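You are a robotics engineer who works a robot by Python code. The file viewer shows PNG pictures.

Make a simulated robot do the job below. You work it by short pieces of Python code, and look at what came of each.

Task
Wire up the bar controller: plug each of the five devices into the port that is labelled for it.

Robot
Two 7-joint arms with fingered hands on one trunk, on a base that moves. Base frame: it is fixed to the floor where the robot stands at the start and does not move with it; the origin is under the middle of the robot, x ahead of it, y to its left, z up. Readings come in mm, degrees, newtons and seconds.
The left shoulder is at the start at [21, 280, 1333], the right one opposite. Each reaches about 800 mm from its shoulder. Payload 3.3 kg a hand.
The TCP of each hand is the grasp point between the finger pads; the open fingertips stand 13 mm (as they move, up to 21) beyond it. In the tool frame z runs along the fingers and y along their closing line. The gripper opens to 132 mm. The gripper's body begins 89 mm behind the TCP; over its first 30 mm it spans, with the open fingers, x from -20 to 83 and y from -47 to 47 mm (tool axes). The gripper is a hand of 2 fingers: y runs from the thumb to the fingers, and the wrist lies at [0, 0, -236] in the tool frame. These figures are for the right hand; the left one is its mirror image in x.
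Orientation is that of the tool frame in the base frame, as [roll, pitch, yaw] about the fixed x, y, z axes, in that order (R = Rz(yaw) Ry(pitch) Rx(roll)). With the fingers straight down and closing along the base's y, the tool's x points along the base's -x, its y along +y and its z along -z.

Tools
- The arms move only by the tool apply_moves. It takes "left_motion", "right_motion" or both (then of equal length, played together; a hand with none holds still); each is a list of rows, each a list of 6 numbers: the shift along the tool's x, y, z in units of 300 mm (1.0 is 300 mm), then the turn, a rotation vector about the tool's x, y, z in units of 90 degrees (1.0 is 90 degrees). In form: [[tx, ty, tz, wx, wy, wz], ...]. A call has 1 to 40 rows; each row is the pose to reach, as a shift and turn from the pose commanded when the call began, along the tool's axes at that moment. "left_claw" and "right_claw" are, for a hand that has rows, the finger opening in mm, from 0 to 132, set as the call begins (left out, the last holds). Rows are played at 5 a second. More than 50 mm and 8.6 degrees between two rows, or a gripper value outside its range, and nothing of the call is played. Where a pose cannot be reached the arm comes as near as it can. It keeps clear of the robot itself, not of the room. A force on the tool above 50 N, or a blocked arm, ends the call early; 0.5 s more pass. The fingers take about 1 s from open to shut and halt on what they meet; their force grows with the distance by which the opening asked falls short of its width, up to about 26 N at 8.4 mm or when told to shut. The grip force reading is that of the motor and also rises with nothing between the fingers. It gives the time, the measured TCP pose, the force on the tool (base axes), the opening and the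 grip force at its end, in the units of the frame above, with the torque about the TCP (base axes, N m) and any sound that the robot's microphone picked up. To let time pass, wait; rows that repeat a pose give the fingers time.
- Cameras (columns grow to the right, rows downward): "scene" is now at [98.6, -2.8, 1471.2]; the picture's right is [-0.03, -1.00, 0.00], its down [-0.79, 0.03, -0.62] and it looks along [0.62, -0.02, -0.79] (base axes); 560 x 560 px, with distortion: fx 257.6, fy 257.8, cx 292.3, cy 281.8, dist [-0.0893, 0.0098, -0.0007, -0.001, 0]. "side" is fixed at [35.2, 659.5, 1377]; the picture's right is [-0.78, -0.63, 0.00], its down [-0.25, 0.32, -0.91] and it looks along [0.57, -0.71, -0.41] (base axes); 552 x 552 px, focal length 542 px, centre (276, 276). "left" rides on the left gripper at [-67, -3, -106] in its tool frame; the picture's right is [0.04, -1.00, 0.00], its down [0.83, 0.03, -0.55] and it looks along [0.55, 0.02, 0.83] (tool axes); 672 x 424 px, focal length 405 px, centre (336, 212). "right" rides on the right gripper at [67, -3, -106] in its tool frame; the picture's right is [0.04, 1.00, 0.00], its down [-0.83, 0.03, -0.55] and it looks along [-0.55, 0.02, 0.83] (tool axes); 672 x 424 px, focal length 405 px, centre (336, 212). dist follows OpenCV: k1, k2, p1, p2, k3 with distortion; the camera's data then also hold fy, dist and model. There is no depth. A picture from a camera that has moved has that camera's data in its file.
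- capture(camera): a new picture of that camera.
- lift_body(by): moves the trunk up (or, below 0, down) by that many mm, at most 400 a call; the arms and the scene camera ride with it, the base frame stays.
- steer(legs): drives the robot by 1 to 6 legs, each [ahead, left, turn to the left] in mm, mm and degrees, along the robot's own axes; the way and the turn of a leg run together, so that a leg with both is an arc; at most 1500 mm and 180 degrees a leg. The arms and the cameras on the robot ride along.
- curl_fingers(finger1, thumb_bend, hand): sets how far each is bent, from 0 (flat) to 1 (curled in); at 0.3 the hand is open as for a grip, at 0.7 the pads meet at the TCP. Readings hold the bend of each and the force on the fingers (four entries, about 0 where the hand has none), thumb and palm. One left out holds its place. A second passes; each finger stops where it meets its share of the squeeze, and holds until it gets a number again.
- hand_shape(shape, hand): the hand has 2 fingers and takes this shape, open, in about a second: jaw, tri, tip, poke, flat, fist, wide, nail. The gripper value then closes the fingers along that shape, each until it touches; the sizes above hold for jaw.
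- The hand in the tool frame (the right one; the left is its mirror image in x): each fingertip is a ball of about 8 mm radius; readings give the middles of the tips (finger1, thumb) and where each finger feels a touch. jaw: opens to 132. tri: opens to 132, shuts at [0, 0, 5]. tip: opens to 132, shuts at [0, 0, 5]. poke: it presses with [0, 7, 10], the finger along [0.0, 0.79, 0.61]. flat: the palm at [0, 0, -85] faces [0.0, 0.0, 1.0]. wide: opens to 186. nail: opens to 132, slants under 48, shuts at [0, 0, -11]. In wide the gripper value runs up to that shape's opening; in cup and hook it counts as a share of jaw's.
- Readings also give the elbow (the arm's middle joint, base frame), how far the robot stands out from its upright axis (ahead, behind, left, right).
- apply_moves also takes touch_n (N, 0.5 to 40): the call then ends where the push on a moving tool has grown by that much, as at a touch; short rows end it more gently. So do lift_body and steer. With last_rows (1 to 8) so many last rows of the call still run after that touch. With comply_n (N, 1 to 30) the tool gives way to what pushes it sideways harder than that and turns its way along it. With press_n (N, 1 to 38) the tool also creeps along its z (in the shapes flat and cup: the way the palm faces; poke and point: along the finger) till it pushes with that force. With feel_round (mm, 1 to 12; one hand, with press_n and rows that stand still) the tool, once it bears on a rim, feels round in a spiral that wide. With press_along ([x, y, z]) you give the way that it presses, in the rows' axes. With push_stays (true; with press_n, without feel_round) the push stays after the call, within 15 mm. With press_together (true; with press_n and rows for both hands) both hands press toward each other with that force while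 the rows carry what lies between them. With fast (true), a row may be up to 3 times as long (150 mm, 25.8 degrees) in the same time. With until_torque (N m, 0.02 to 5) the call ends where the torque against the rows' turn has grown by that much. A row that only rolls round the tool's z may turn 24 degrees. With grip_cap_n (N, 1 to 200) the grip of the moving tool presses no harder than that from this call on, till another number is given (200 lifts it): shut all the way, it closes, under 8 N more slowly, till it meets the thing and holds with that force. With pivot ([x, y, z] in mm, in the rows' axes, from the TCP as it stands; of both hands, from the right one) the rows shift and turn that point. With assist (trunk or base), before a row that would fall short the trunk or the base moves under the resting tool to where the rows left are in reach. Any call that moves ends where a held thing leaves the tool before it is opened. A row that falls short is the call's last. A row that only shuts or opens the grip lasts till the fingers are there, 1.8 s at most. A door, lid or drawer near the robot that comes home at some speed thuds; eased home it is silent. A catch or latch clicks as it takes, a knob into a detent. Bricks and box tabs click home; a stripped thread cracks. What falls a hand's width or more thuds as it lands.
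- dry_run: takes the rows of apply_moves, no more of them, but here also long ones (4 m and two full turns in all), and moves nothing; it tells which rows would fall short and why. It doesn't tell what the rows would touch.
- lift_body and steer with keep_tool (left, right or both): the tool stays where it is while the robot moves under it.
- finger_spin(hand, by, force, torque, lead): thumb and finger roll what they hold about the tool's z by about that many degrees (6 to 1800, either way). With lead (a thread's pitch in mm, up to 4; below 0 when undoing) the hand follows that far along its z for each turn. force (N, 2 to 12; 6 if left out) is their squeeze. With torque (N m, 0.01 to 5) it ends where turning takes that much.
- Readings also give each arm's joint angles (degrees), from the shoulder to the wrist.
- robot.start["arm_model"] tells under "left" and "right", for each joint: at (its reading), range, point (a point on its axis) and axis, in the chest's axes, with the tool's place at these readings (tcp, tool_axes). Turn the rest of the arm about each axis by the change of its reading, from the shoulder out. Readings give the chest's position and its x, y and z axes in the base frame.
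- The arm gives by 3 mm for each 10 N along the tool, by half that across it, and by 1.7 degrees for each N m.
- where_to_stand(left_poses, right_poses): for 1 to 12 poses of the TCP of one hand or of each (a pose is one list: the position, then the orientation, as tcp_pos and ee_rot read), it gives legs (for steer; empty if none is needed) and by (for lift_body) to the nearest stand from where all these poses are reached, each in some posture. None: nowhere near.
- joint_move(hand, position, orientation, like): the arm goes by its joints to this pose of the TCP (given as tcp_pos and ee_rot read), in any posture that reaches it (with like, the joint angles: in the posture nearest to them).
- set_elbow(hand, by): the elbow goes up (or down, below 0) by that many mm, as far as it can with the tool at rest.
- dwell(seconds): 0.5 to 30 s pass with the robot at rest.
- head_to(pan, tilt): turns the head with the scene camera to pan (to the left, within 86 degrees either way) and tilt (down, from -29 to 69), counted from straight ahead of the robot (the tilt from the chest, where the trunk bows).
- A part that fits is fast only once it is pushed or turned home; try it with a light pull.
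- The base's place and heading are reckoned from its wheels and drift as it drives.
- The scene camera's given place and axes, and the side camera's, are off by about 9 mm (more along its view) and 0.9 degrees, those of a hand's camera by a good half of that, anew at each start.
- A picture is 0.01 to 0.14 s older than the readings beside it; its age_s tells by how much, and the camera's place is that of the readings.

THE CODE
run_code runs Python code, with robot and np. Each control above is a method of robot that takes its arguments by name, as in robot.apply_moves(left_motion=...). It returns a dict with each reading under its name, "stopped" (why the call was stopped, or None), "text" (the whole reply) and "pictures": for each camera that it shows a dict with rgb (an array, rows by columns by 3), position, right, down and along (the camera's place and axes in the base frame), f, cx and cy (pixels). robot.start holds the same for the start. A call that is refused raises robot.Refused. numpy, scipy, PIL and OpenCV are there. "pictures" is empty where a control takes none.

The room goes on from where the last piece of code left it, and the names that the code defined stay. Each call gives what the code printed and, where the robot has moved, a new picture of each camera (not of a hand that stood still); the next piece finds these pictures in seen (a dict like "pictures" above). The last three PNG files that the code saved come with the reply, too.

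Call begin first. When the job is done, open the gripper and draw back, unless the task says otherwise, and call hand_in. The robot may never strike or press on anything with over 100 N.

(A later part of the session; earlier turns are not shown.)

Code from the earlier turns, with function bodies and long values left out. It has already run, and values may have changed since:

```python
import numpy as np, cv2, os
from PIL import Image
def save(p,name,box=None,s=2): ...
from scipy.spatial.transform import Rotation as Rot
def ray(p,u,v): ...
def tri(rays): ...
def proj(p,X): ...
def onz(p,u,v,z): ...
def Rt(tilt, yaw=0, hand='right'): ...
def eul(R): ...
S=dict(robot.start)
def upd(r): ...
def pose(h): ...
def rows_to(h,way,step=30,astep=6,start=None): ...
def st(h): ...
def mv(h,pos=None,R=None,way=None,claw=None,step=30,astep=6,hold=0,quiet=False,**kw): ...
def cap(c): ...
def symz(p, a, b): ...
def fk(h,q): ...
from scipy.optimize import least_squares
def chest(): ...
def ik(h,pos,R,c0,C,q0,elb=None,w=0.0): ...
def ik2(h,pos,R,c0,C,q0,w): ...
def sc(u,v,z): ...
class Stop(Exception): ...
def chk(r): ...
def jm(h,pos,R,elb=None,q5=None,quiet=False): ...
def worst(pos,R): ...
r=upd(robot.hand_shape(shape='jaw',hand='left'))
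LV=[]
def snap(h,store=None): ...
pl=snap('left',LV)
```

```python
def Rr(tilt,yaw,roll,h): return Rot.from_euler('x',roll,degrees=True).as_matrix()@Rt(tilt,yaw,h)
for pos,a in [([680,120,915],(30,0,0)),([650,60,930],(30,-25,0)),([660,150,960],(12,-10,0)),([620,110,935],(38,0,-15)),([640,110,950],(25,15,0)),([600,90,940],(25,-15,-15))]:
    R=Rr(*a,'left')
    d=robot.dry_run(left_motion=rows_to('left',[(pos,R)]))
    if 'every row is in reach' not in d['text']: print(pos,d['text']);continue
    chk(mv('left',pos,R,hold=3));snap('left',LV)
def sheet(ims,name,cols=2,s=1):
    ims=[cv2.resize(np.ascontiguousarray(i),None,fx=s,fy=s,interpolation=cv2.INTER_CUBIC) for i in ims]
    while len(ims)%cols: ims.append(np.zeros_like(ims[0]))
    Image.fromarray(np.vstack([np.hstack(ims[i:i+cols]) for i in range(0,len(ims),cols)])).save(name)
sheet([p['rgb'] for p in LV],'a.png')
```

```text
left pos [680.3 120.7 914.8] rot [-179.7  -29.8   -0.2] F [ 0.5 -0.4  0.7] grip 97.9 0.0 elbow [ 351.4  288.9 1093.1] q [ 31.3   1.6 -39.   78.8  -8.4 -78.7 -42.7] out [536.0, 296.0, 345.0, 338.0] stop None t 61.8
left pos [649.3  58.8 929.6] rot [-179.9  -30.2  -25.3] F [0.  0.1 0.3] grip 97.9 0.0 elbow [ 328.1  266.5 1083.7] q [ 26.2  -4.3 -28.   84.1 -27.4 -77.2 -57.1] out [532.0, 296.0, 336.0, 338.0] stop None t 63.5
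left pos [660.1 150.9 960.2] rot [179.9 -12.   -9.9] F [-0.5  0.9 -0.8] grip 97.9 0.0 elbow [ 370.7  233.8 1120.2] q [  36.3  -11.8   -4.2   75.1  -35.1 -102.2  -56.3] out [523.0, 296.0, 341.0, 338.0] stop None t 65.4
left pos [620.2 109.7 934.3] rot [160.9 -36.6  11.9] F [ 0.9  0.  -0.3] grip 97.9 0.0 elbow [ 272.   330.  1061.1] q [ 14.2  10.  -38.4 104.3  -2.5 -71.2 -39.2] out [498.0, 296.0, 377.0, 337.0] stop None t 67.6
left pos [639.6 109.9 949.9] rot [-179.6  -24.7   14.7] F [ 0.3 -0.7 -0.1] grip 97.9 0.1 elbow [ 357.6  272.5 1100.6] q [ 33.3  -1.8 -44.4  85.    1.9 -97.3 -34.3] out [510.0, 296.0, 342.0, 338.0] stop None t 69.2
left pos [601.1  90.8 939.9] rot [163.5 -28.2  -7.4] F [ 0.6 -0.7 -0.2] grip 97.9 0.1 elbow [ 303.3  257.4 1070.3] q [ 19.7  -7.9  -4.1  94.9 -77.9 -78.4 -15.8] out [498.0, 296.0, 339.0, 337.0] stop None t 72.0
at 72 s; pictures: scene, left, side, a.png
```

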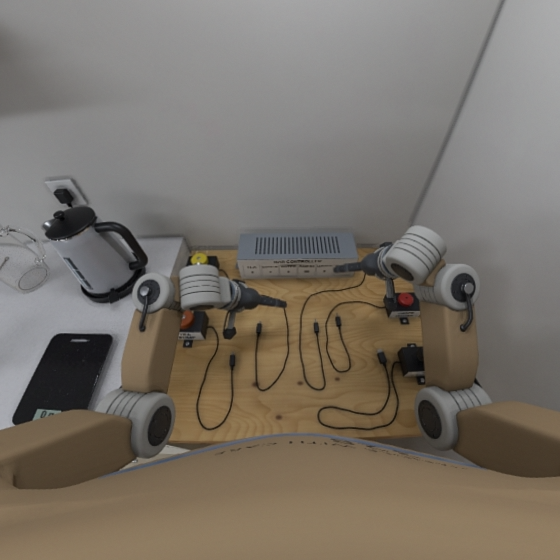

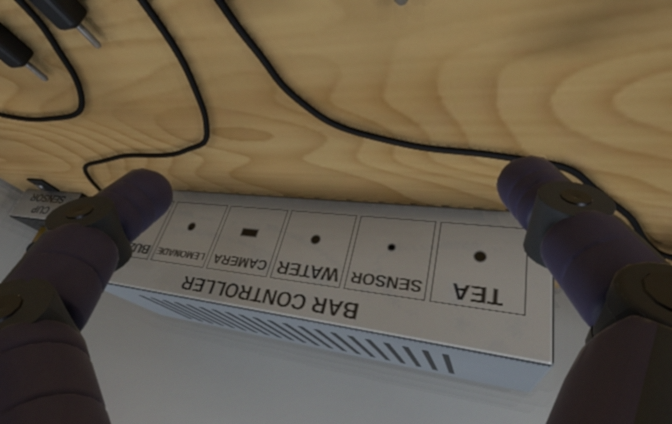

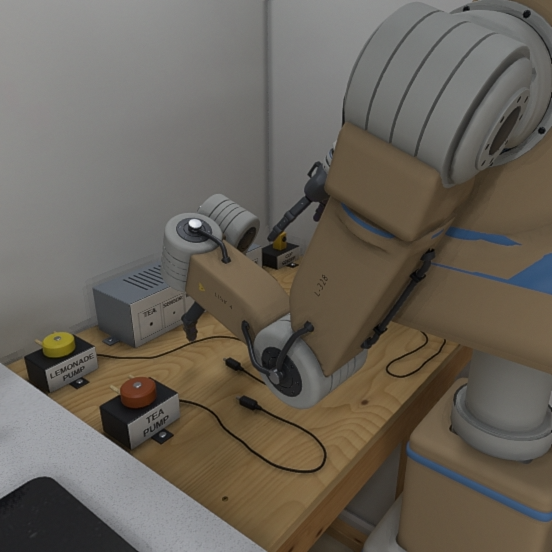

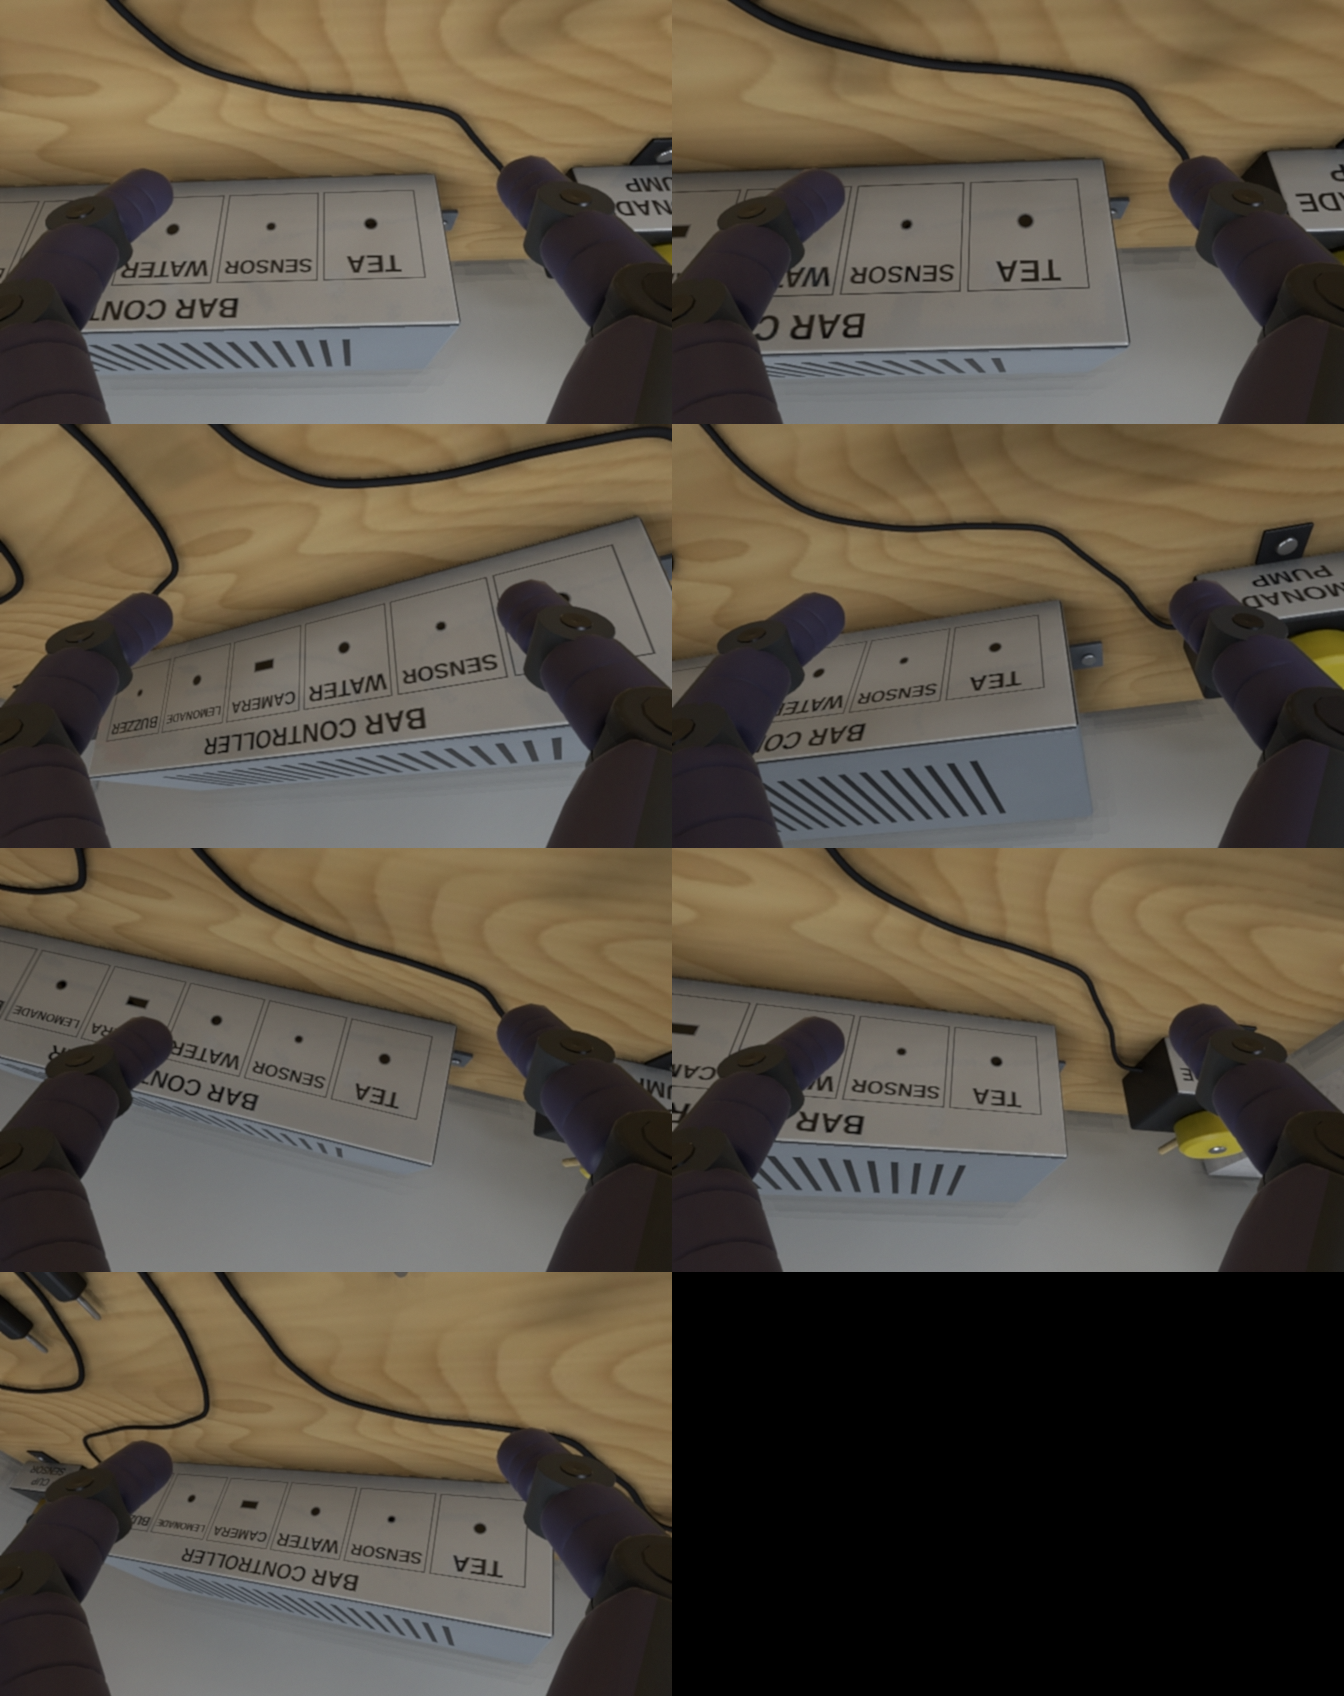

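```python
def blob(p,u,v,rad=11):
    g=p['rgb'].astype(float).mean(2)
    for it in range(2):
        u0,v0=int(round(u-.5)),int(round(v-.5))
        w=g[v0-rad:v0+rad+1,u0-rad-3:u0+rad+4]
        bg=np.median(np.concatenate([w[0],w[-1],w[:,0],w[:,-1]]));mn=w.min()
        a=np.clip((bg-w)/(bg-mn)*2-0.35,0,1)
        n,lab=cv2.connectedComponents((a>0).astype(np.uint8))
        yy,xx=np.mgrid[v0-rad:v0+rad+1,u0-rad-3:u0+rad+4]
        best=min(range(1,n),key=lambda k:np.hypot(xx[lab==k].mean()-u0,yy[lab==k].mean()-v0)-3*a[lab==k].max())
        a=a*(lab==best);u=(a*xx).sum()/a.sum()+.5;v=(a*yy).sum()/a.sum()+.5
    return np.array([u,v])
obsL=[{'TEA':(371,224),'SEN':(271,226),'WAT':(173,229),'tl':(459,324),'bl':(434,175),'f1':(414,190),'f2':(425,277)},
{'TEA':(353,220),'SEN':(234,224),'tl':(457,345),'bl':(430,159),'f1':(405,178),'f2':(417,288)},
{'SEN':(441,202),'WAT':(344,223),'CAM':(264,241),'LEM':(197,256),'BUZ':(140,269),'bl':(639,93),'f1':(613,121),'f2':(654,229)},
{'TEA':(323,223),'SEN':(232,236),'WAT':(147,248),'tl':(406,302),'bl':(388,177),'f1':(368,191),'f2':(372,262)},
{'TEA':(384,211),'SEN':(298,191),'WAT':(216,172),'CAM':(137,154),'LEM':(61,137),'tl':(433,317),'bl':(456,177),'f1':(435,186),'f2':(417,273)},
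{'TEA':(324,213),'SEN':(229,203),'tl':(394,309),'bl':(383,176),'f1':(365,187),'f2':(367,267)},
{'TEA':(480,256),'SEN':(391,247),'WAT':(315,239),'CAM':(249,232),'LEM':(191,226),'tl':(552,364),'f2':(525,315)}]
PORTS=['TEA','SEN','WAT','CAM','LEM','BUZ']
for p,o in zip(LV,obsL):
    for k in o:
        if k in PORTS:
            b=blob(p,*o[k]);
            if np.linalg.norm(b-o[k])>2: print('far',k,o[k],b)
            o[k]=b
def camcorr(p,x):
    Rc=np.array([p['right'],p['down'],p['along']]).T
    U,_,Vt=np.linalg.svd(Rc);Rc=U@Vt
    R2=Rc@Rot.from_rotvec(x[3:6]).as_matrix()
    q=dict(p);q['position']=np.array(p['position'])+Rc@x[:3];q['right'],q['down'],q['along']=R2.T
    if len(x)>6:q['f']=p['f']*(1+x[6])
    return q
def bundle(views,obs,fitf=False,fixed={}):
    names=sorted({k for o in obs for k in o})
    X0={}
    for k in names:
        rs=[ray(p,*o[k]) for p,o in zip(views,obs) if k in o]
        X0[k]=tri(rs)[0] if len(rs)>1 else None
    names=[k for k in names if X0[k] is not None]
    n=len(views)
    def f(x):
        cal=x[:7] if fitf else x[:6];e=[]
        X=x[7:7+3*len(names)].reshape(-1,3);D=x[7+3*len(names):].reshape(n,6)
        for p,o,d in zip(views,obs,D):
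            q=camcorr(camcorr(p,cal),d)
            for i,k in enumerate(names):
                if k in o:e+=list((proj(q,X[i])-o[k])/(0.25 if k in PORTS else 0.7))
            e+=list(d[:3]/0.25)+list(d[3:]/np.radians(0.08))
        e+=list(x[:3]/4)+list(x[3:6]/np.radians(.6))+[x[6]/0.01]
        for i,k in enumerate(names):
            if k in fixed: e+=list((X[i]-fixed[k])/0.5)
        return np.array(e)
    s=least_squares(f,np.concatenate([np.zeros(7)]+[X0[k] for k in names]+[np.zeros(6*n)]),x_scale='jac')
    cov=np.linalg.inv(s.jac.T@s.jac);sd=np.sqrt(np.diag(cov))
    print('chi',np.sqrt(2*s.cost/(len(s.fun)-len(s.x))),'cal',s.x[:3],np.degrees(s.x[3:6]),s.x[6],'sd',sd[:3],np.degrees(sd[3:6]))
    X=dict(zip(names,s.x[7:7+3*len(names)].reshape(-1,3)))
    for i,k in enumerate(names):print(k,X[k],sd[7+3*i:10+3*i])
    return s.x[:7] if fitf else s.x[:6],X
CAL={}
_=bundle(LV,obsL,True)
CAL['left'],XL=bundle(LV,obsL)
```

```text
chi 1.0271869685797492 cal [1.22 1.36 1.38] [-0.47 -0.72 -0.37] 0.004157576980539966 sd [0.87 1.26 1.35] [0.2  0.23 0.21]
CAM [739.99 -38.19 895.27] [2.28 1.91 1.36]
LEM [740.14 -93.6  895.19] [2.53 2.61 1.41]
SEN [740.54  71.31 895.08] [1.01 0.96 1.2 ]
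TEA [740.72 125.8  895.02] [0.93 0.96 1.24]
WAT [740.51  16.54 895.12] [1.2  1.13 1.17]
bl [742.87 164.59 861.81] [1.29 1.07 1.51]
f1 [743.44 151.99 871.6 ] [1.28 1.03 1.45]
f2 [740.78 151.32 926.62] [1.09 1.01 1.27]
tl [743.4  165.27 949.29] [1.04 1.05 1.25]
chi 1.0311563272019302 cal [1.03 1.41 2.17] [-0.45 -0.68 -0.38] 8.456305638860346e-22 sd [0.83 1.26 0.86] [0.2  0.22 0.21]
CAM [740.27 -38.54 895.14] [2.27 1.87 1.36]
LEM [740.37 -94.05 895.09] [2.53 2.57 1.41]
SEN [740.75  71.21 894.95] [0.97 0.95 1.19]
TEA [740.92 125.79 894.88] [0.89 0.96 1.23]
WAT [740.74  16.34 894.99] [1.16 1.1  1.16]
bl [743.07 164.66 861.59] [1.26 1.06 1.47]
f1 [743.65 152.02 871.4 ] [1.25 1.03 1.42]
f2 [741.01 151.32 926.51] [1.06 1.01 1.25]
tl [743.56 165.28 949.22] [1.02 1.05 1.25]
at 72 s; pictures: none, as the robot has not moved
```

```python
def cs(h,store=None):
    p=camcorr(snap(h),CAL[h])
    if store is not None: store.append(p)
    return p
def go(h,pos,R,**kw):
    d=robot.dry_run(**{h+'_motion':rows_to(h,kw.get('way') or [(pos,R)])})
    if 'every row is in reach' not in d['text']: raise Stop(d['text'])
    return chk(mv(h,pos,R,**kw))
TV=[]
go('left',[560,140,940],Rt(25,0,'left'),claw=60)
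go('left',[490,155,905],Rt(25,0,'left'),hold=3);cs('left',TV)
go('left',[490,140,905],Rt(25,-35,'left'),hold=3);cs('left',TV)
sheet([p['rgb'] for p in TV],'a.png',1,2)
```

```text
left pos [559.7 141.2 940.4] rot [179.8 -25.1  -0.1] F [ 0.2  0.7 -0.3] grip 59.7 0.1 elbow [ 474.   314.  1312.9] q [  88.8    8.3 -115.9  106.9  -68.8  -33.8   98.5] out [498.0, 296.0, 362.0, 338.0] stop None t 75.6
left pos [490.5 153.  904.6] rot [-179.9  -25.1   -0.2] F [ 0.2 -0.9  0.4] grip 60.5 0.2 elbow [ 467.7  293.8 1282. ] q [  84.3    3.3 -124.2  116.9  -72.9  -43.6  116.7] out [498.0, 296.0, 347.0, 338.0] stop None t 76.9
left pos [490.1 140.9 906.1] rot [180.  -24.8 -34.6] F [ 1.  -0.9 -0.9] grip 60.5 0.1 elbow [ 456.6  382.5 1288.8] q [  84.8   21.6 -125.3  120.7  -42.3  -43.4   50.6] out [498.0, 296.0, 434.0, 338.0] stop None t 78.8
at 79 s; pictures: scene, left, side, a.png
```

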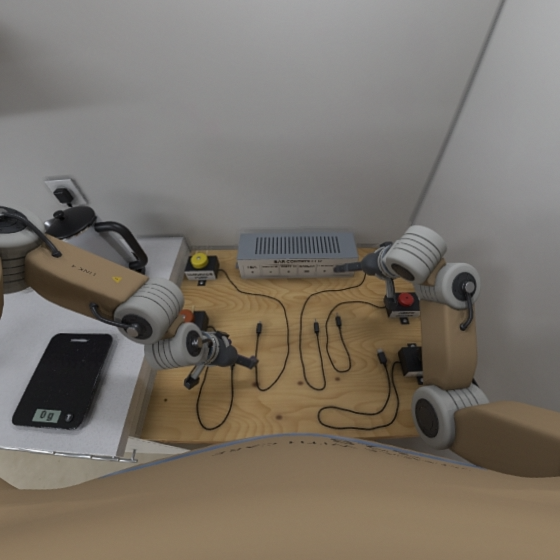

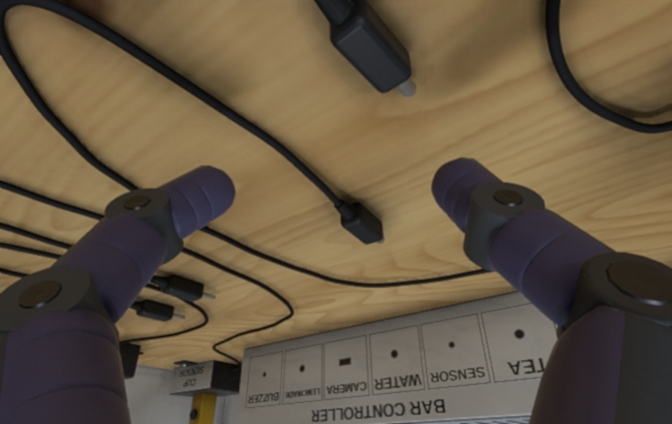

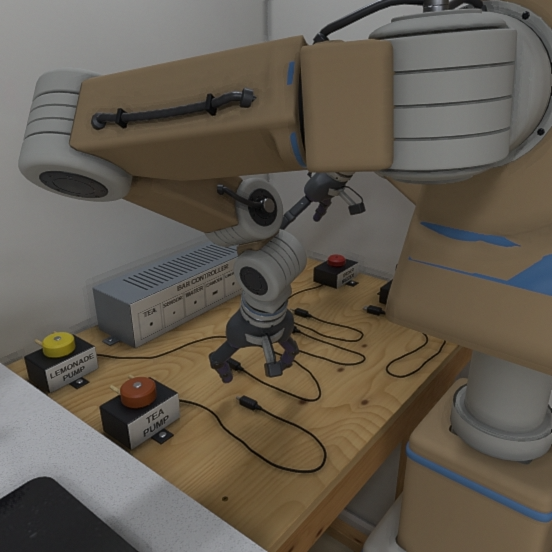

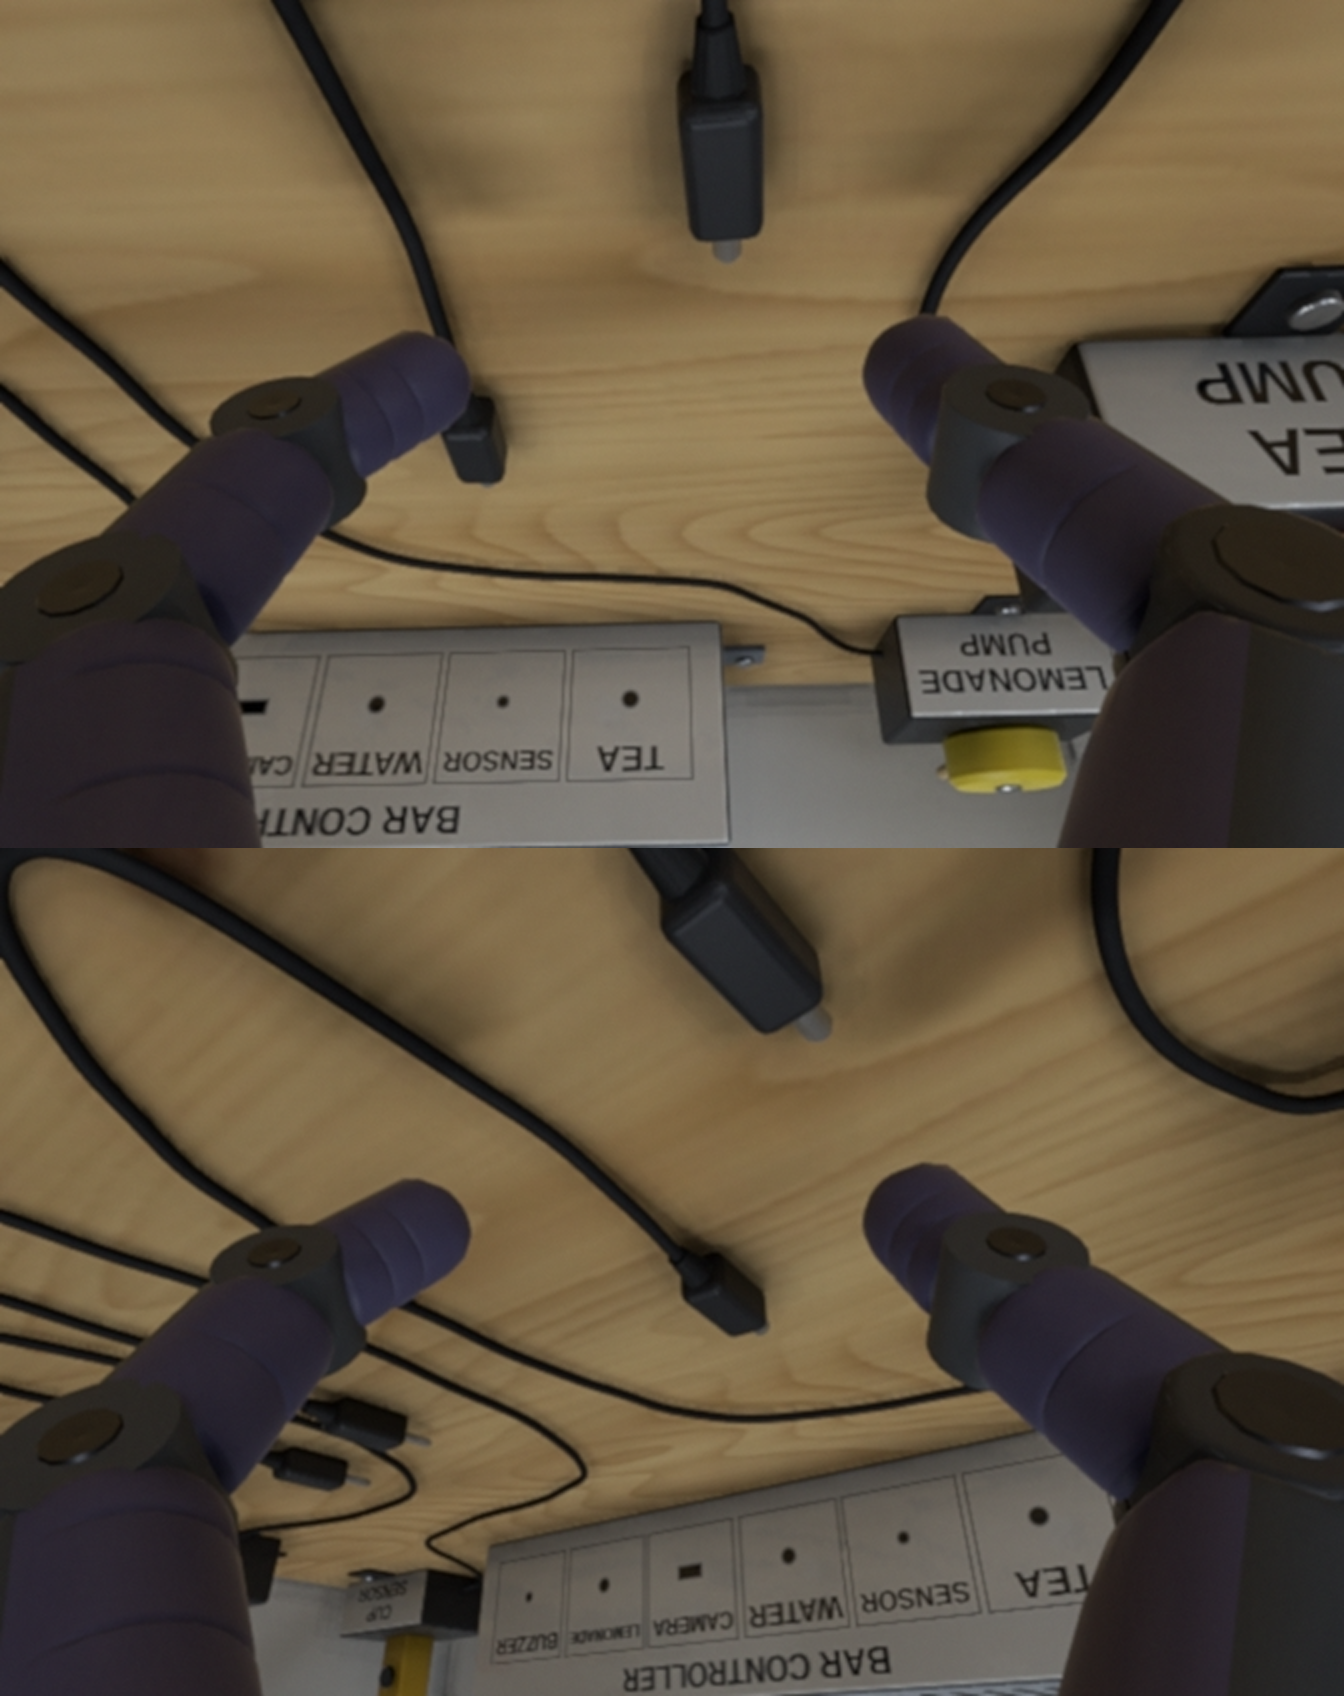

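```python
def projN(p,X):
    d=np.array(X,float)-p['position'];z=d@p['along']
    return np.stack([p['cx']+p['f']*(d@p['right'])/z,p['cy']+p['f']*(d@p['down'])/z],-1)
_sp=np.array([[np.cos(a)*np.cos(b),np.sin(a)*np.cos(b),np.sin(b)] for a in np.linspace(0,2*np.pi,16,endpoint=False) for b in np.linspace(-np.pi/2,np.pi/2,9)])
_ci=np.array([[0,np.cos(a),np.sin(a)] for a in np.linspace(0,2*np.pi,32,endpoint=False)])
def parts(g):
    L,W,H,r=g['L'],g['W'],g['H'],g['r']
    body=np.concatenate([_sp*r+np.array([sx*(L/2-r),sy*(W/2-r),sz*(H/2-r)]) for sx in(-1,1) for sy in(-1,1) for sz in(-1,1)])
    rel=np.concatenate([_ci*g['r1']+[-L/2,0,0],_ci*g['r2']+[-L/2-g['Ls'],0,0]])
    if 'tw' in g: tip=np.array([[x,y*g['tw']/2,z*g['th']/2] for x in(L/2,L/2+g['Lt']) for y in(-1,1) for z in(-1,1)])
    else: tip=np.concatenate([_ci*g['rt']+[L/2,0,0],_ci*g['rt']+[L/2+g['Lt'],0,0]])
    return body,rel,tip
def hulls(p,g,c,R): return [cv2.convexHull(projN(p,P_@R.T+c).astype(np.float32))[:,0] for P_ in parts(g)]
def crop_ov(p,g,c,R,half=70,s=6,ctr=None,gain=1.0,extra=[],draw=True):
    u,v=np.round(proj(p,c) if ctr is None else ctr).astype(int)
    im=np.pad(p['rgb'],((200,200),(200,200),(0,0)))[v-half+200:v+half+200,u-half+200:u+half+200]
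    im=(255*(im/255.)**(1/gain)).astype(np.uint8)
    im=cv2.resize(im,None,fx=s,fy=s,interpolation=cv2.INTER_CUBIC)
    o=np.array([u-half,v-half])
    if draw:
        for hl,col in zip(hulls(p,g,c,R),[(0,255,0),(0,255,255),(255,0,0)]):
            cv2.polylines(im,[np.round(((hl-o)*s-.5)*16).astype(np.int32)],True,col,1,cv2.LINE_AA,4)
    for X in extra:
        a=(proj(p,X)-o)*s;cv2.drawMarker(im,(int(a[0]),int(a[1])),(255,255,0),cv2.MARKER_CROSS,12,1)
    return im
def Rp(yaw,pitch=0,roll=0): return Rot.from_euler('xyz',[roll,pitch,yaw],degrees=True).as_matrix()
def sd_poly(h,pts):
    a=h;b=np.roll(h,-1,0);e=b-a;l=np.linalg.norm(e,axis=1);k=l>1e-4;a=a[k];e=e[k]/l[k,None]
    n=np.stack([e[:,1],-e[:,0]],1)
    if ((h.mean(0)-a)*n).sum(1).mean()>0:n=-n
    return (pts@n.T-(a*n).sum(1)).max(1)
def fit_table(views,g,c,yaw,free=('x','y','z','yaw','L','W','H'),thr=(45,85)):
    g=dict(g);par={'x':c[0],'y':c[1],'z':c[2],'yaw':yaw};par.update(g)
    for it in range(3):
        data=[]
        for p in views:
            c=np.array([par['x'],par['y'],par['z']]);hs=hulls(p,par,c,Rp(par['yaw']))
            yy,xx=np.mgrid[0:424,0:672];pts=np.stack([xx.ravel()+.5,yy.ravel()+.5],1)
            lo=hs[0].min(0)-14;hi=hs[0].max(0)+14
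            k=(pts>lo).all(1)&(pts<hi).all(1);pts=pts[k];val=p['rgb'][...,0].ravel()[k].astype(float)
            d0,d1,d2=[sd_poly(h.astype(float),pts) for h in hs]
            k=(abs(d0)<(10,5,3)[it])&((d1>3)|(d0<-3))&((d2>3)|(d0<-3))
            data.append((pts[k],np.clip((thr[1]-val[k])/(thr[1]-thr[0]),0,1)))
        def f(x):
            q=dict(par);q.update(zip(free,x));e=[]
            for p,(pts,val) in zip(views,data):
                h=hulls(p,q,np.array([q['x'],q['y'],q['z']]),Rp(q['yaw']))[0].astype(float)
                e.append(1/(1+np.exp(np.clip(sd_poly(h,pts)/(2.0,0.8,0.4)[it],-30,30)))-val)
            return np.concatenate(e)
        x0=np.array([par[k] for k in free],float)
        def J(x):
            return np.stack([(f(x+0.03*e)-f(x-0.03*e))/0.06 for e in np.eye(len(x))],1)
        s=least_squares(f,x0,jac=J,max_nfev=25);par.update(zip(free,s.x))
    print({k:round(float(par[k]),2) for k in free},'rms',round(float(np.sqrt(np.mean(s.fun**2))),3))
    return {k:par[k] for k in g},np.array([par['x'],par['y'],par['z']]),par['yaw']
for a,b in [((692,238),(768,186)),((762,236),(823,150)),((684,122),(668,88)),((760,116),(722,48)),((727,255),(820,180))]:
    print(tri([ray(TV[0],a[0]/2,a[1]/2),ray(TV[1],b[0]/2,b[1]/2)]))
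```

```text
(array([494.33, 158.15, 868.06]), [0.69, 0.69])
(array([490.39, 170.27, 871.81]), [0.85, 0.85])
(array([467.2 , 157.65, 870.93]), [0.59, 0.59])
(array([464.87, 168.52, 873.66]), [0.34, 0.34])
(array([501.01, 164.7 , 865.78]), [1.1, 1.1])
at 79 s; pictures: none, as the robot has not moved
```

```python
go('left',[482,150,895],Rt(25,-70,'left'),hold=3);cs('left',TV)
go('left',[495,160,900],Rt(8,-10,'left'),hold=3);cs('left',TV)
GB=dict(L=27,W=12,H=12,r=1.5,r1=3.6,r2=2.6,Ls=10,rt=2.75,Lt=9.5)
GB,ct,yt=fit_table(TV,GB,[480,163.5,867],0)
sheet([crop_ov(p,GB,ct,Rp(yt),gain=1.5,s=5) for p in TV],'a.png')
```

```text
left pos [481.4 150.3 895.4] rot [-179.8  -24.9  -70.3] F [-0.4 -0.7 -0.3] grip 60.5 0.0 elbow [ 431.7  442.6 1282.9] q [  82.4   34.5 -123.7  114.9  -29.9  -22.    -4. ] out [498.0, 296.0, 498.0, 338.0] stop None t 80.7
left pos [495.1 159.7 899.1] rot [179.6  -7.7  -9.9] F [ 0.4 -0.6 -0.4] grip 60.5 0.0 elbow [ 468.4  349.  1287.1] q [  83.    15.5 -113.7  106.   -65.2  -21.3   79.1] out [498.0, 296.0, 394.0, 338.0] stop None t 83.6
{'x': 477.47, 'y': 163.43, 'z': 864.71, 'yaw': 2.83, 'L': 28.52, 'W': 13.08, 'H': 12.77} rms 0.382
at 84 s; pictures: scene, left, side, a.png
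```

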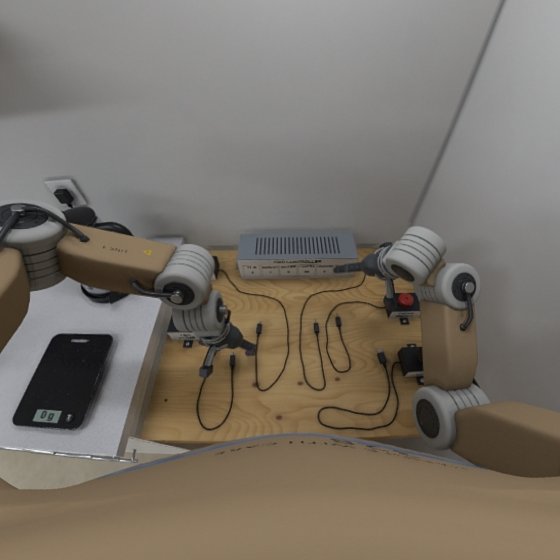

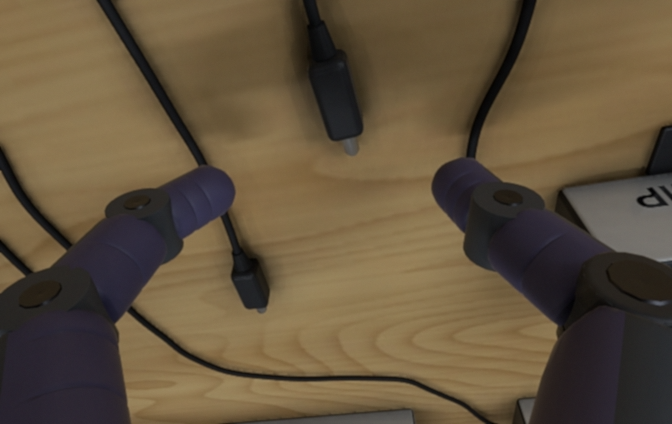

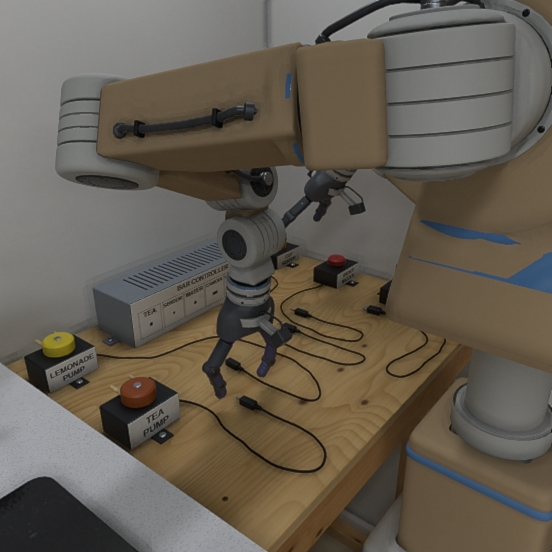

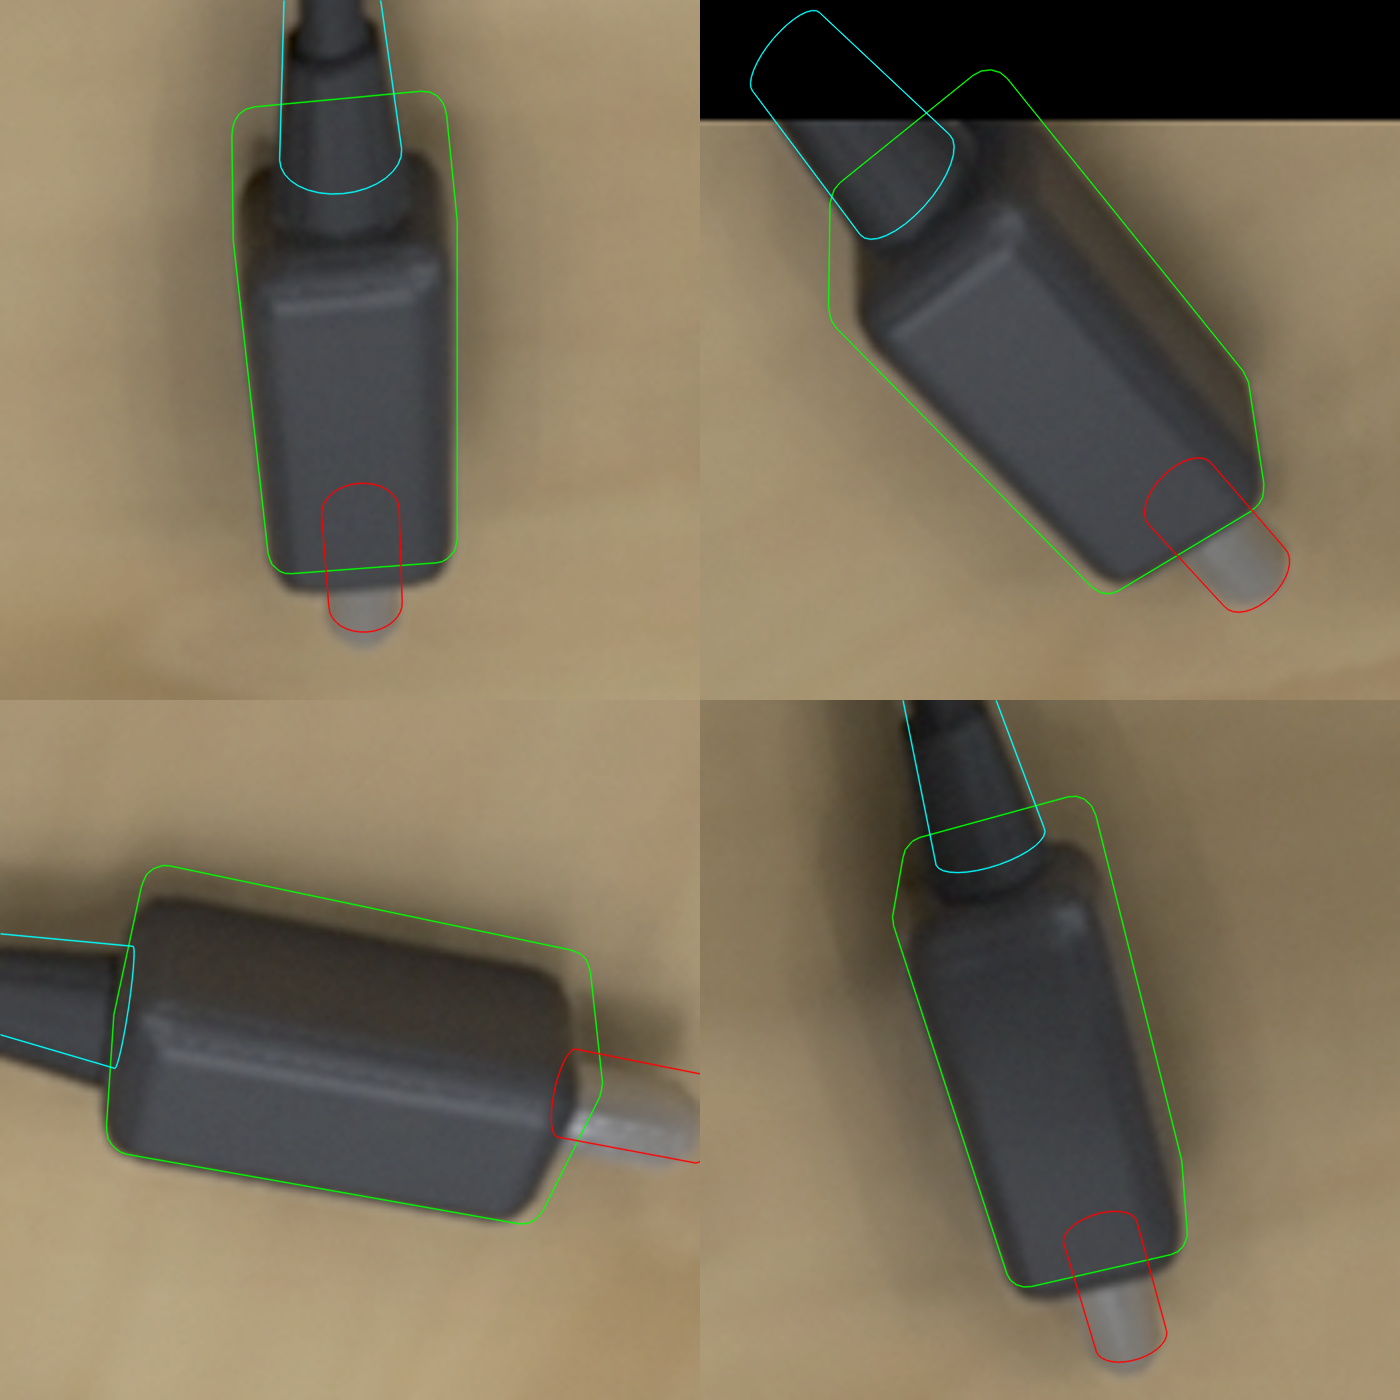

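```python
from scipy.ndimage import map_coordinates,gaussian_filter
def edges(p,g,c,R,rng=5,mask=None,sign=1):
    hs=[h.astype(float) for h in hulls(p,g,c,R)];h=hs[0]
    img=gaussian_filter(p['rgb'][...,0].astype(float),0.6)
    a=h;b=np.roll(h,-1,0);l=np.linalg.norm(b-a,axis=1);cum=np.concatenate([[0],np.cumsum(l)])
    out=[]
    for s_ in np.arange(0,cum[-1],2.0):
        i=min(np.searchsorted(cum,s_,side='right')-1,len(l)-1)
        if l[i]<1e-4: continue
        e=(b[i]-a[i])/l[i];pt=a[i]+e*(s_-cum[i]);n=np.array([e[1],-e[0]])
        if n@(pt-h.mean(0))<0:n=-n
        if sd_poly(hs[1],pt[None])[0]<4 or sd_poly(hs[2],pt[None])[0]<3: continue
        t=np.arange(-rng,rng+.01,.25);q=pt+t[:,None]*n
        if q.min()<2 or q[:,0].max()>670 or q[:,1].max()>422: continue
        if mask is not None and mask[q[:,1].astype(int),q[:,0].astype(int)].any(): continue
        v=map_coordinates(img,[q[:,1]-.5,q[:,0]-.5],order=1);gr=np.gradient(np.sqrt(v),t)
        gr=np.convolve(gr,np.ones(5)/5,'same');k=np.argmax(gr)
        if gr[k]>0.25 and 2<k<len(t)-3: out.append(q[k])
    return np.array(out)
def numjac(f,x,h): return np.stack([(f(x+hh*e)-f(x-hh*e))/(2*hh) for e,hh in zip(np.eye(len(x)),h)],1)
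def fit_table(views,g,c,yaw,free=('x','y','z','yaw','L','W','H'),rngs=(9,5,3),ret=False):
    par={'x':c[0],'y':c[1],'z':c[2],'yaw':yaw,'pitch':0.,'roll':0.};par.update(g)
    cR=lambda q:(np.array([q['x'],q['y'],q['z']]),Rp(q['yaw'],q['pitch'],q['roll']))
    for rng in rngs:
        data=[edges(p,par,*cR(par),rng) for p in views]
        def f(x):
            q=dict(par);q.update(zip(free,x))
            return np.concatenate([sd_poly(hulls(p,q,*cR(q))[0].astype(float),pts) for p,pts in zip(views,data) if len(pts)])
        s=least_squares(f,np.array([par[k] for k in free],float),jac=lambda x:numjac(f,x,[.03]*len(x)),loss='soft_l1',f_scale=.5,max_nfev=25);par.update(zip(free,s.x))
    print({k:round(float(par[k]),2) for k in free},'rms',round(float(np.sqrt(np.mean(s.fun**2))),3),[len(d) for d in data])
    if ret: return data
    return {k:par[k] for k in g},cR(par)[0],par['yaw']
GB=dict(L=27,W=11.5,H=11.5,r=1.8,r1=3.6,r2=2.6,Ls=9,rt=2.75,Lt=9.5)
GB,ct,yt=fit_table(TV,GB,[478,163.5,866.5],2.5,free=('x','y','z','yaw','L','W','H','r'))
sheet([crop_ov(p,GB,ct,Rp(yt),gain=1.5,s=4,half=85) for p in TV],'a.png')
for p,o in [(TV[0],{'TEA':(315,349),'SEN':(251,351),'WAT':(188,352)}),(TV[1],{'TEA':(519,334),'SEN':(451,344),'WAT':(394,354),'CAM':(345,361),'LEM':(302,368),'BUZ':(264,374)})]:
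    for k in o:
        b=blob(p,*o[k],rad=8);print(k,b,b-proj(p,XL.get(k,XL['LEM']+[0,-55,0])))
```

```text
{'x': 478.79, 'y': 163.34, 'z': 865.93, 'yaw': 2.86, 'L': 24.53, 'W': 12.36, 'H': 9.59, 'r': -0.0} rms 0.768 [85, 27, 81, 72]
TEA [315.23 349.52] [-1.52  0.3 ]
SEN [251.49 350.88] [-1.46  0.51]
WAT [188.34 352.31] [-1.27  0.78]
TEA [519.41 334.08] [-0.42 -1.89]
SEN [451.76 344.8 ] [-0.35 -1.65]
WAT [394.35 353.95] [-0.26 -1.4 ]
CAM [345.06 361.75] [-0.03 -1.27]
LEM [302.12 368.58] [ 0.05 -1.04]
BUZ [264.51 374.56] [-0.3  -0.79]
at 84 s; pictures: a.png
```

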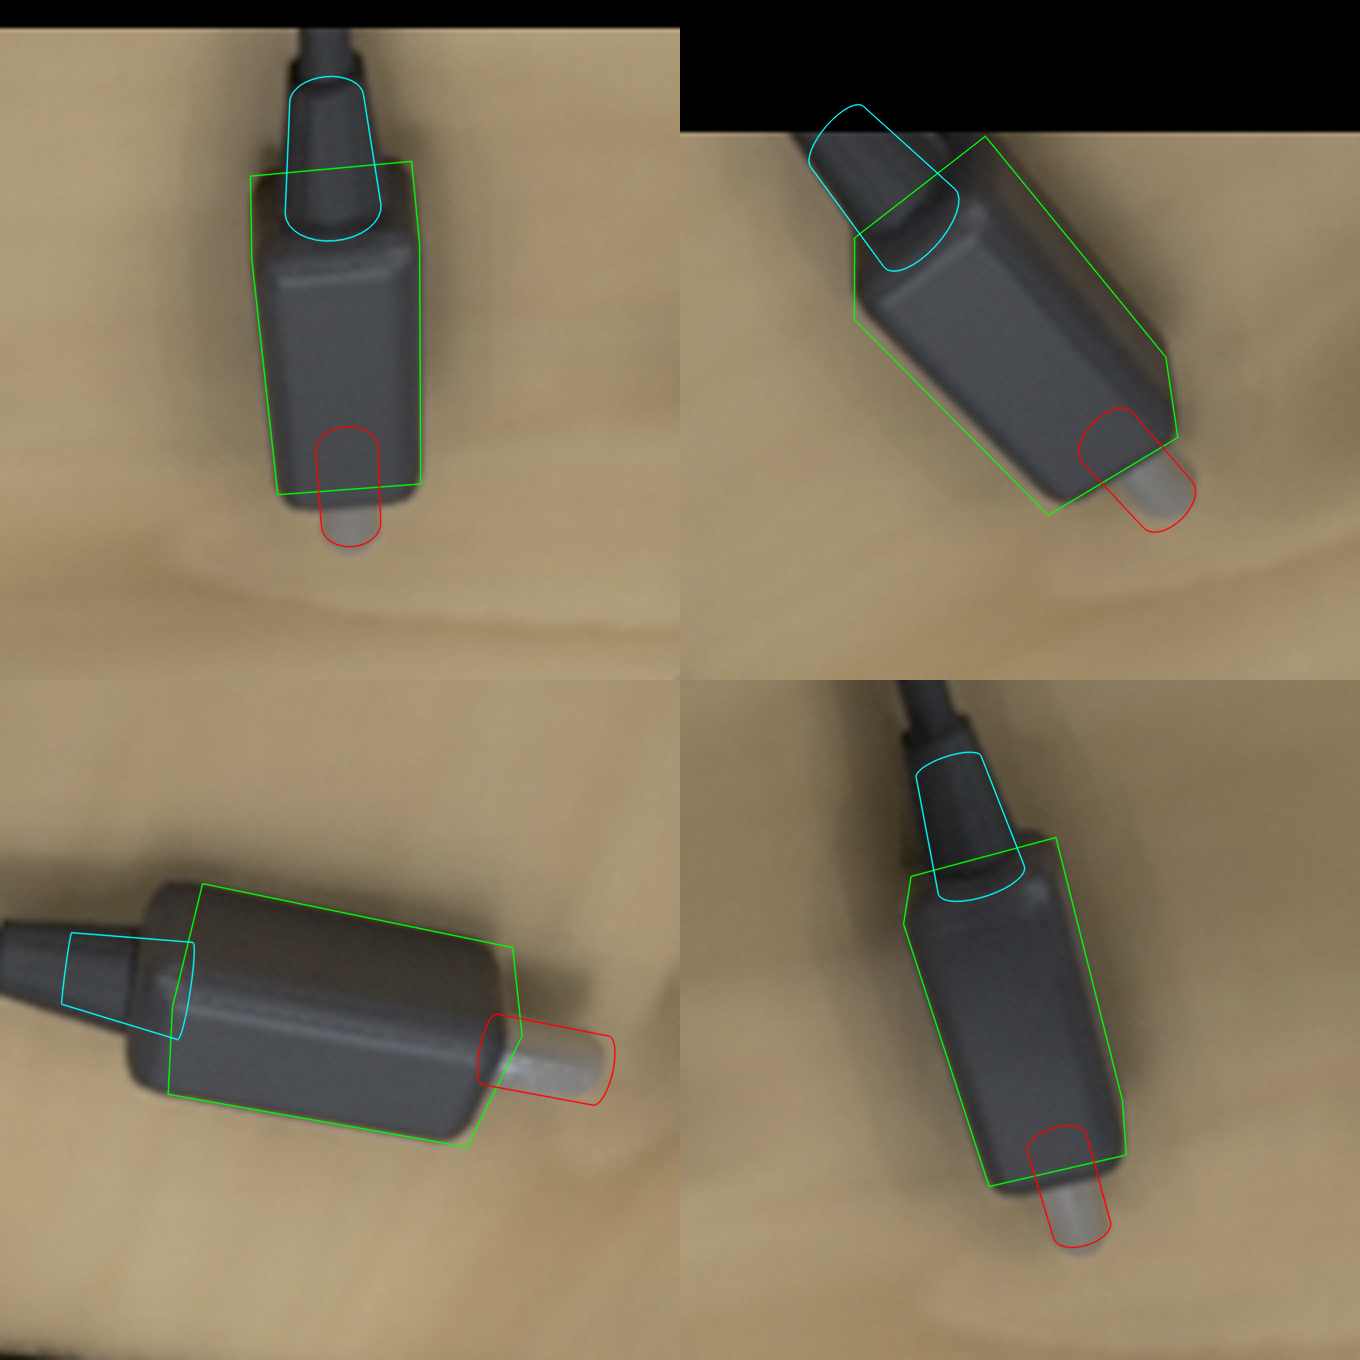

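```python
def uncorr(p,x):
    Rc=np.array([p['right'],p['down'],p['along']]).T@Rot.from_rotvec(x[3:6]).as_matrix().T
    q=dict(p);q['position']=p['position']-Rc@x[:3];q['right'],q['down'],q['along']=Rc.T;return q
TVr=[uncorr(p,CAL['left']) for p in TV]
obsT=[{'TEA':(315,349),'SEN':(251,351),'WAT':(188,352)},{'TEA':(519,334),'SEN':(451,344),'WAT':(394,354),'CAM':(345,361),'LEM':(302,368),'BUZ':(264,374)},{},{}]
for p,o in zip(TVr,obsT):
    for k in o:o[k]=blob(p,*o[k],rad=8)
def portpos(pp,k):
    i=PORTS.index(k)-2.5
    return pp[:3]-i*pp[4]*np.array([-np.sin(pp[3]),np.cos(pp[3]),0])
def joint(views,obs,plugidx,cal,pp,g,c,yaw,rngs=(10,6,3,3),sp=.3,sr=.1):
    n=len(views);keys=['L','W','H','r']
    x=np.concatenate([cal,pp,c,[yaw],[g[k] for k in keys],np.zeros(6*n)])
    def un(x):
        gg=dict(g);gg.update(zip(keys,x[15:19]))
        return [camcorr(camcorr(p,x[:6]),d) for p,d in zip(views,x[19:].reshape(n,6))],x[6:11],gg,x[11:14],Rp(x[14])
    hstep=np.array([.03]*3+[2e-4]*3+[.03,.03,.03,2e-4,.02]+[.03]*8+([.03]*3+[2e-4]*3)*n)
    for rng in rngs:
        vs,pp_,gg,c_,R_=un(x);data={i:edges(vs[i],gg,c_,R_,rng) for i in plugidx}
        def f(x):
            vs,pp_,gg,c_,R_=un(x);e=[]
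            for p,o in zip(vs,obs):
                for k in o:
                    if k in PORTS:e+=list((proj(p,portpos(pp_,k))-o[k])/.25)
            for i in plugidx:
                r_=sd_poly(hulls(vs[i],gg,c_,R_)[0].astype(float),data[i]);e+=list(np.sign(r_)*np.sqrt(2*(np.sqrt(1+(r_/.5)**2)-1))*.5)
            D=x[19:].reshape(n,6);e+=list((D[:,:3]/sp).ravel())+list((D[:,3:]/np.radians(sr)).ravel())
            e+=list(x[:3]/4)+list(x[3:6]/np.radians(.6))+[(x[18]-2)/.2,(x[16]-x[17])/1]
            return np.array(e)
        for it in range(4):
            J=numjac(f,x,hstep);x=x-np.linalg.lstsq(J,f(x),rcond=None)[0]
    sd=np.sqrt(np.diag(np.linalg.inv(J.T@J)))
    print('cal',x[:3],np.degrees(x[3:6]),'sd',sd[:3],np.degrees(sd[3:6]),'chi',np.sqrt(np.mean(f(x)**2)))
    print('panel',x[6:9],np.degrees(x[9]),x[10],'plug',x[11:19])
    D=x[19:].reshape(n,6).copy();D[:,3:]=np.degrees(D[:,3:]);print(D)
    return x,un(x)
GB.update(L=27,W=11.5,H=11.5,r=2)
x,(vs,PP,GB,ct,Rtea)=joint(LV+TVr,obsL+obsT,[7,8,9,10],CAL['left'],np.array([740.5,-11,895,0,55.]),GB,np.array([478,163.4,866.5]),2.8)
CAL['left']=x[:6]
sheet([crop_ov(p,GB,ct,Rtea,gain=1.5,s=4,half=85) for p in vs[7:]],'a.png')
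```

```text
cal [ 1.73 -0.11  3.1 ] [-0.47 -0.27 -0.23] sd [0.46 0.8  0.78] [0.12 0.13 0.08] chi 0.38457998530168036
panel [740.28  -8.14 893.28] -0.30669232064123947 54.42499003078049 plug [478.03 165.44 865.78   3.09  27.03  12.3   12.03   2.23]
[[ 0.    0.21  0.1  -0.09  0.02 -0.02]
 [ 0.02 -0.28  0.02  0.1   0.01  0.  ]
 [ 0.2  -0.4  -0.05  0.15  0.09 -0.06]
 [-0.02 -0.01  0.03  0.01  0.    0.06]
 [ 0.16  0.21 -0.34 -0.08 -0.02 -0.07]
 [-0.17  0.08  0.04 -0.03 -0.08 -0.01]
 [-0.35  0.19  0.18 -0.09 -0.13  0.02]
 [ 0.23 -0.14 -0.06  0.01  0.04  0.01]
 [-0.33  0.27  0.36 -0.05 -0.03  0.01]
 [ 0.12 -0.09 -0.06  0.03  0.02  0.02]
 [ 0.14 -0.04 -0.2   0.03  0.06  0.02]]
at 84 s; pictures: a.png
```

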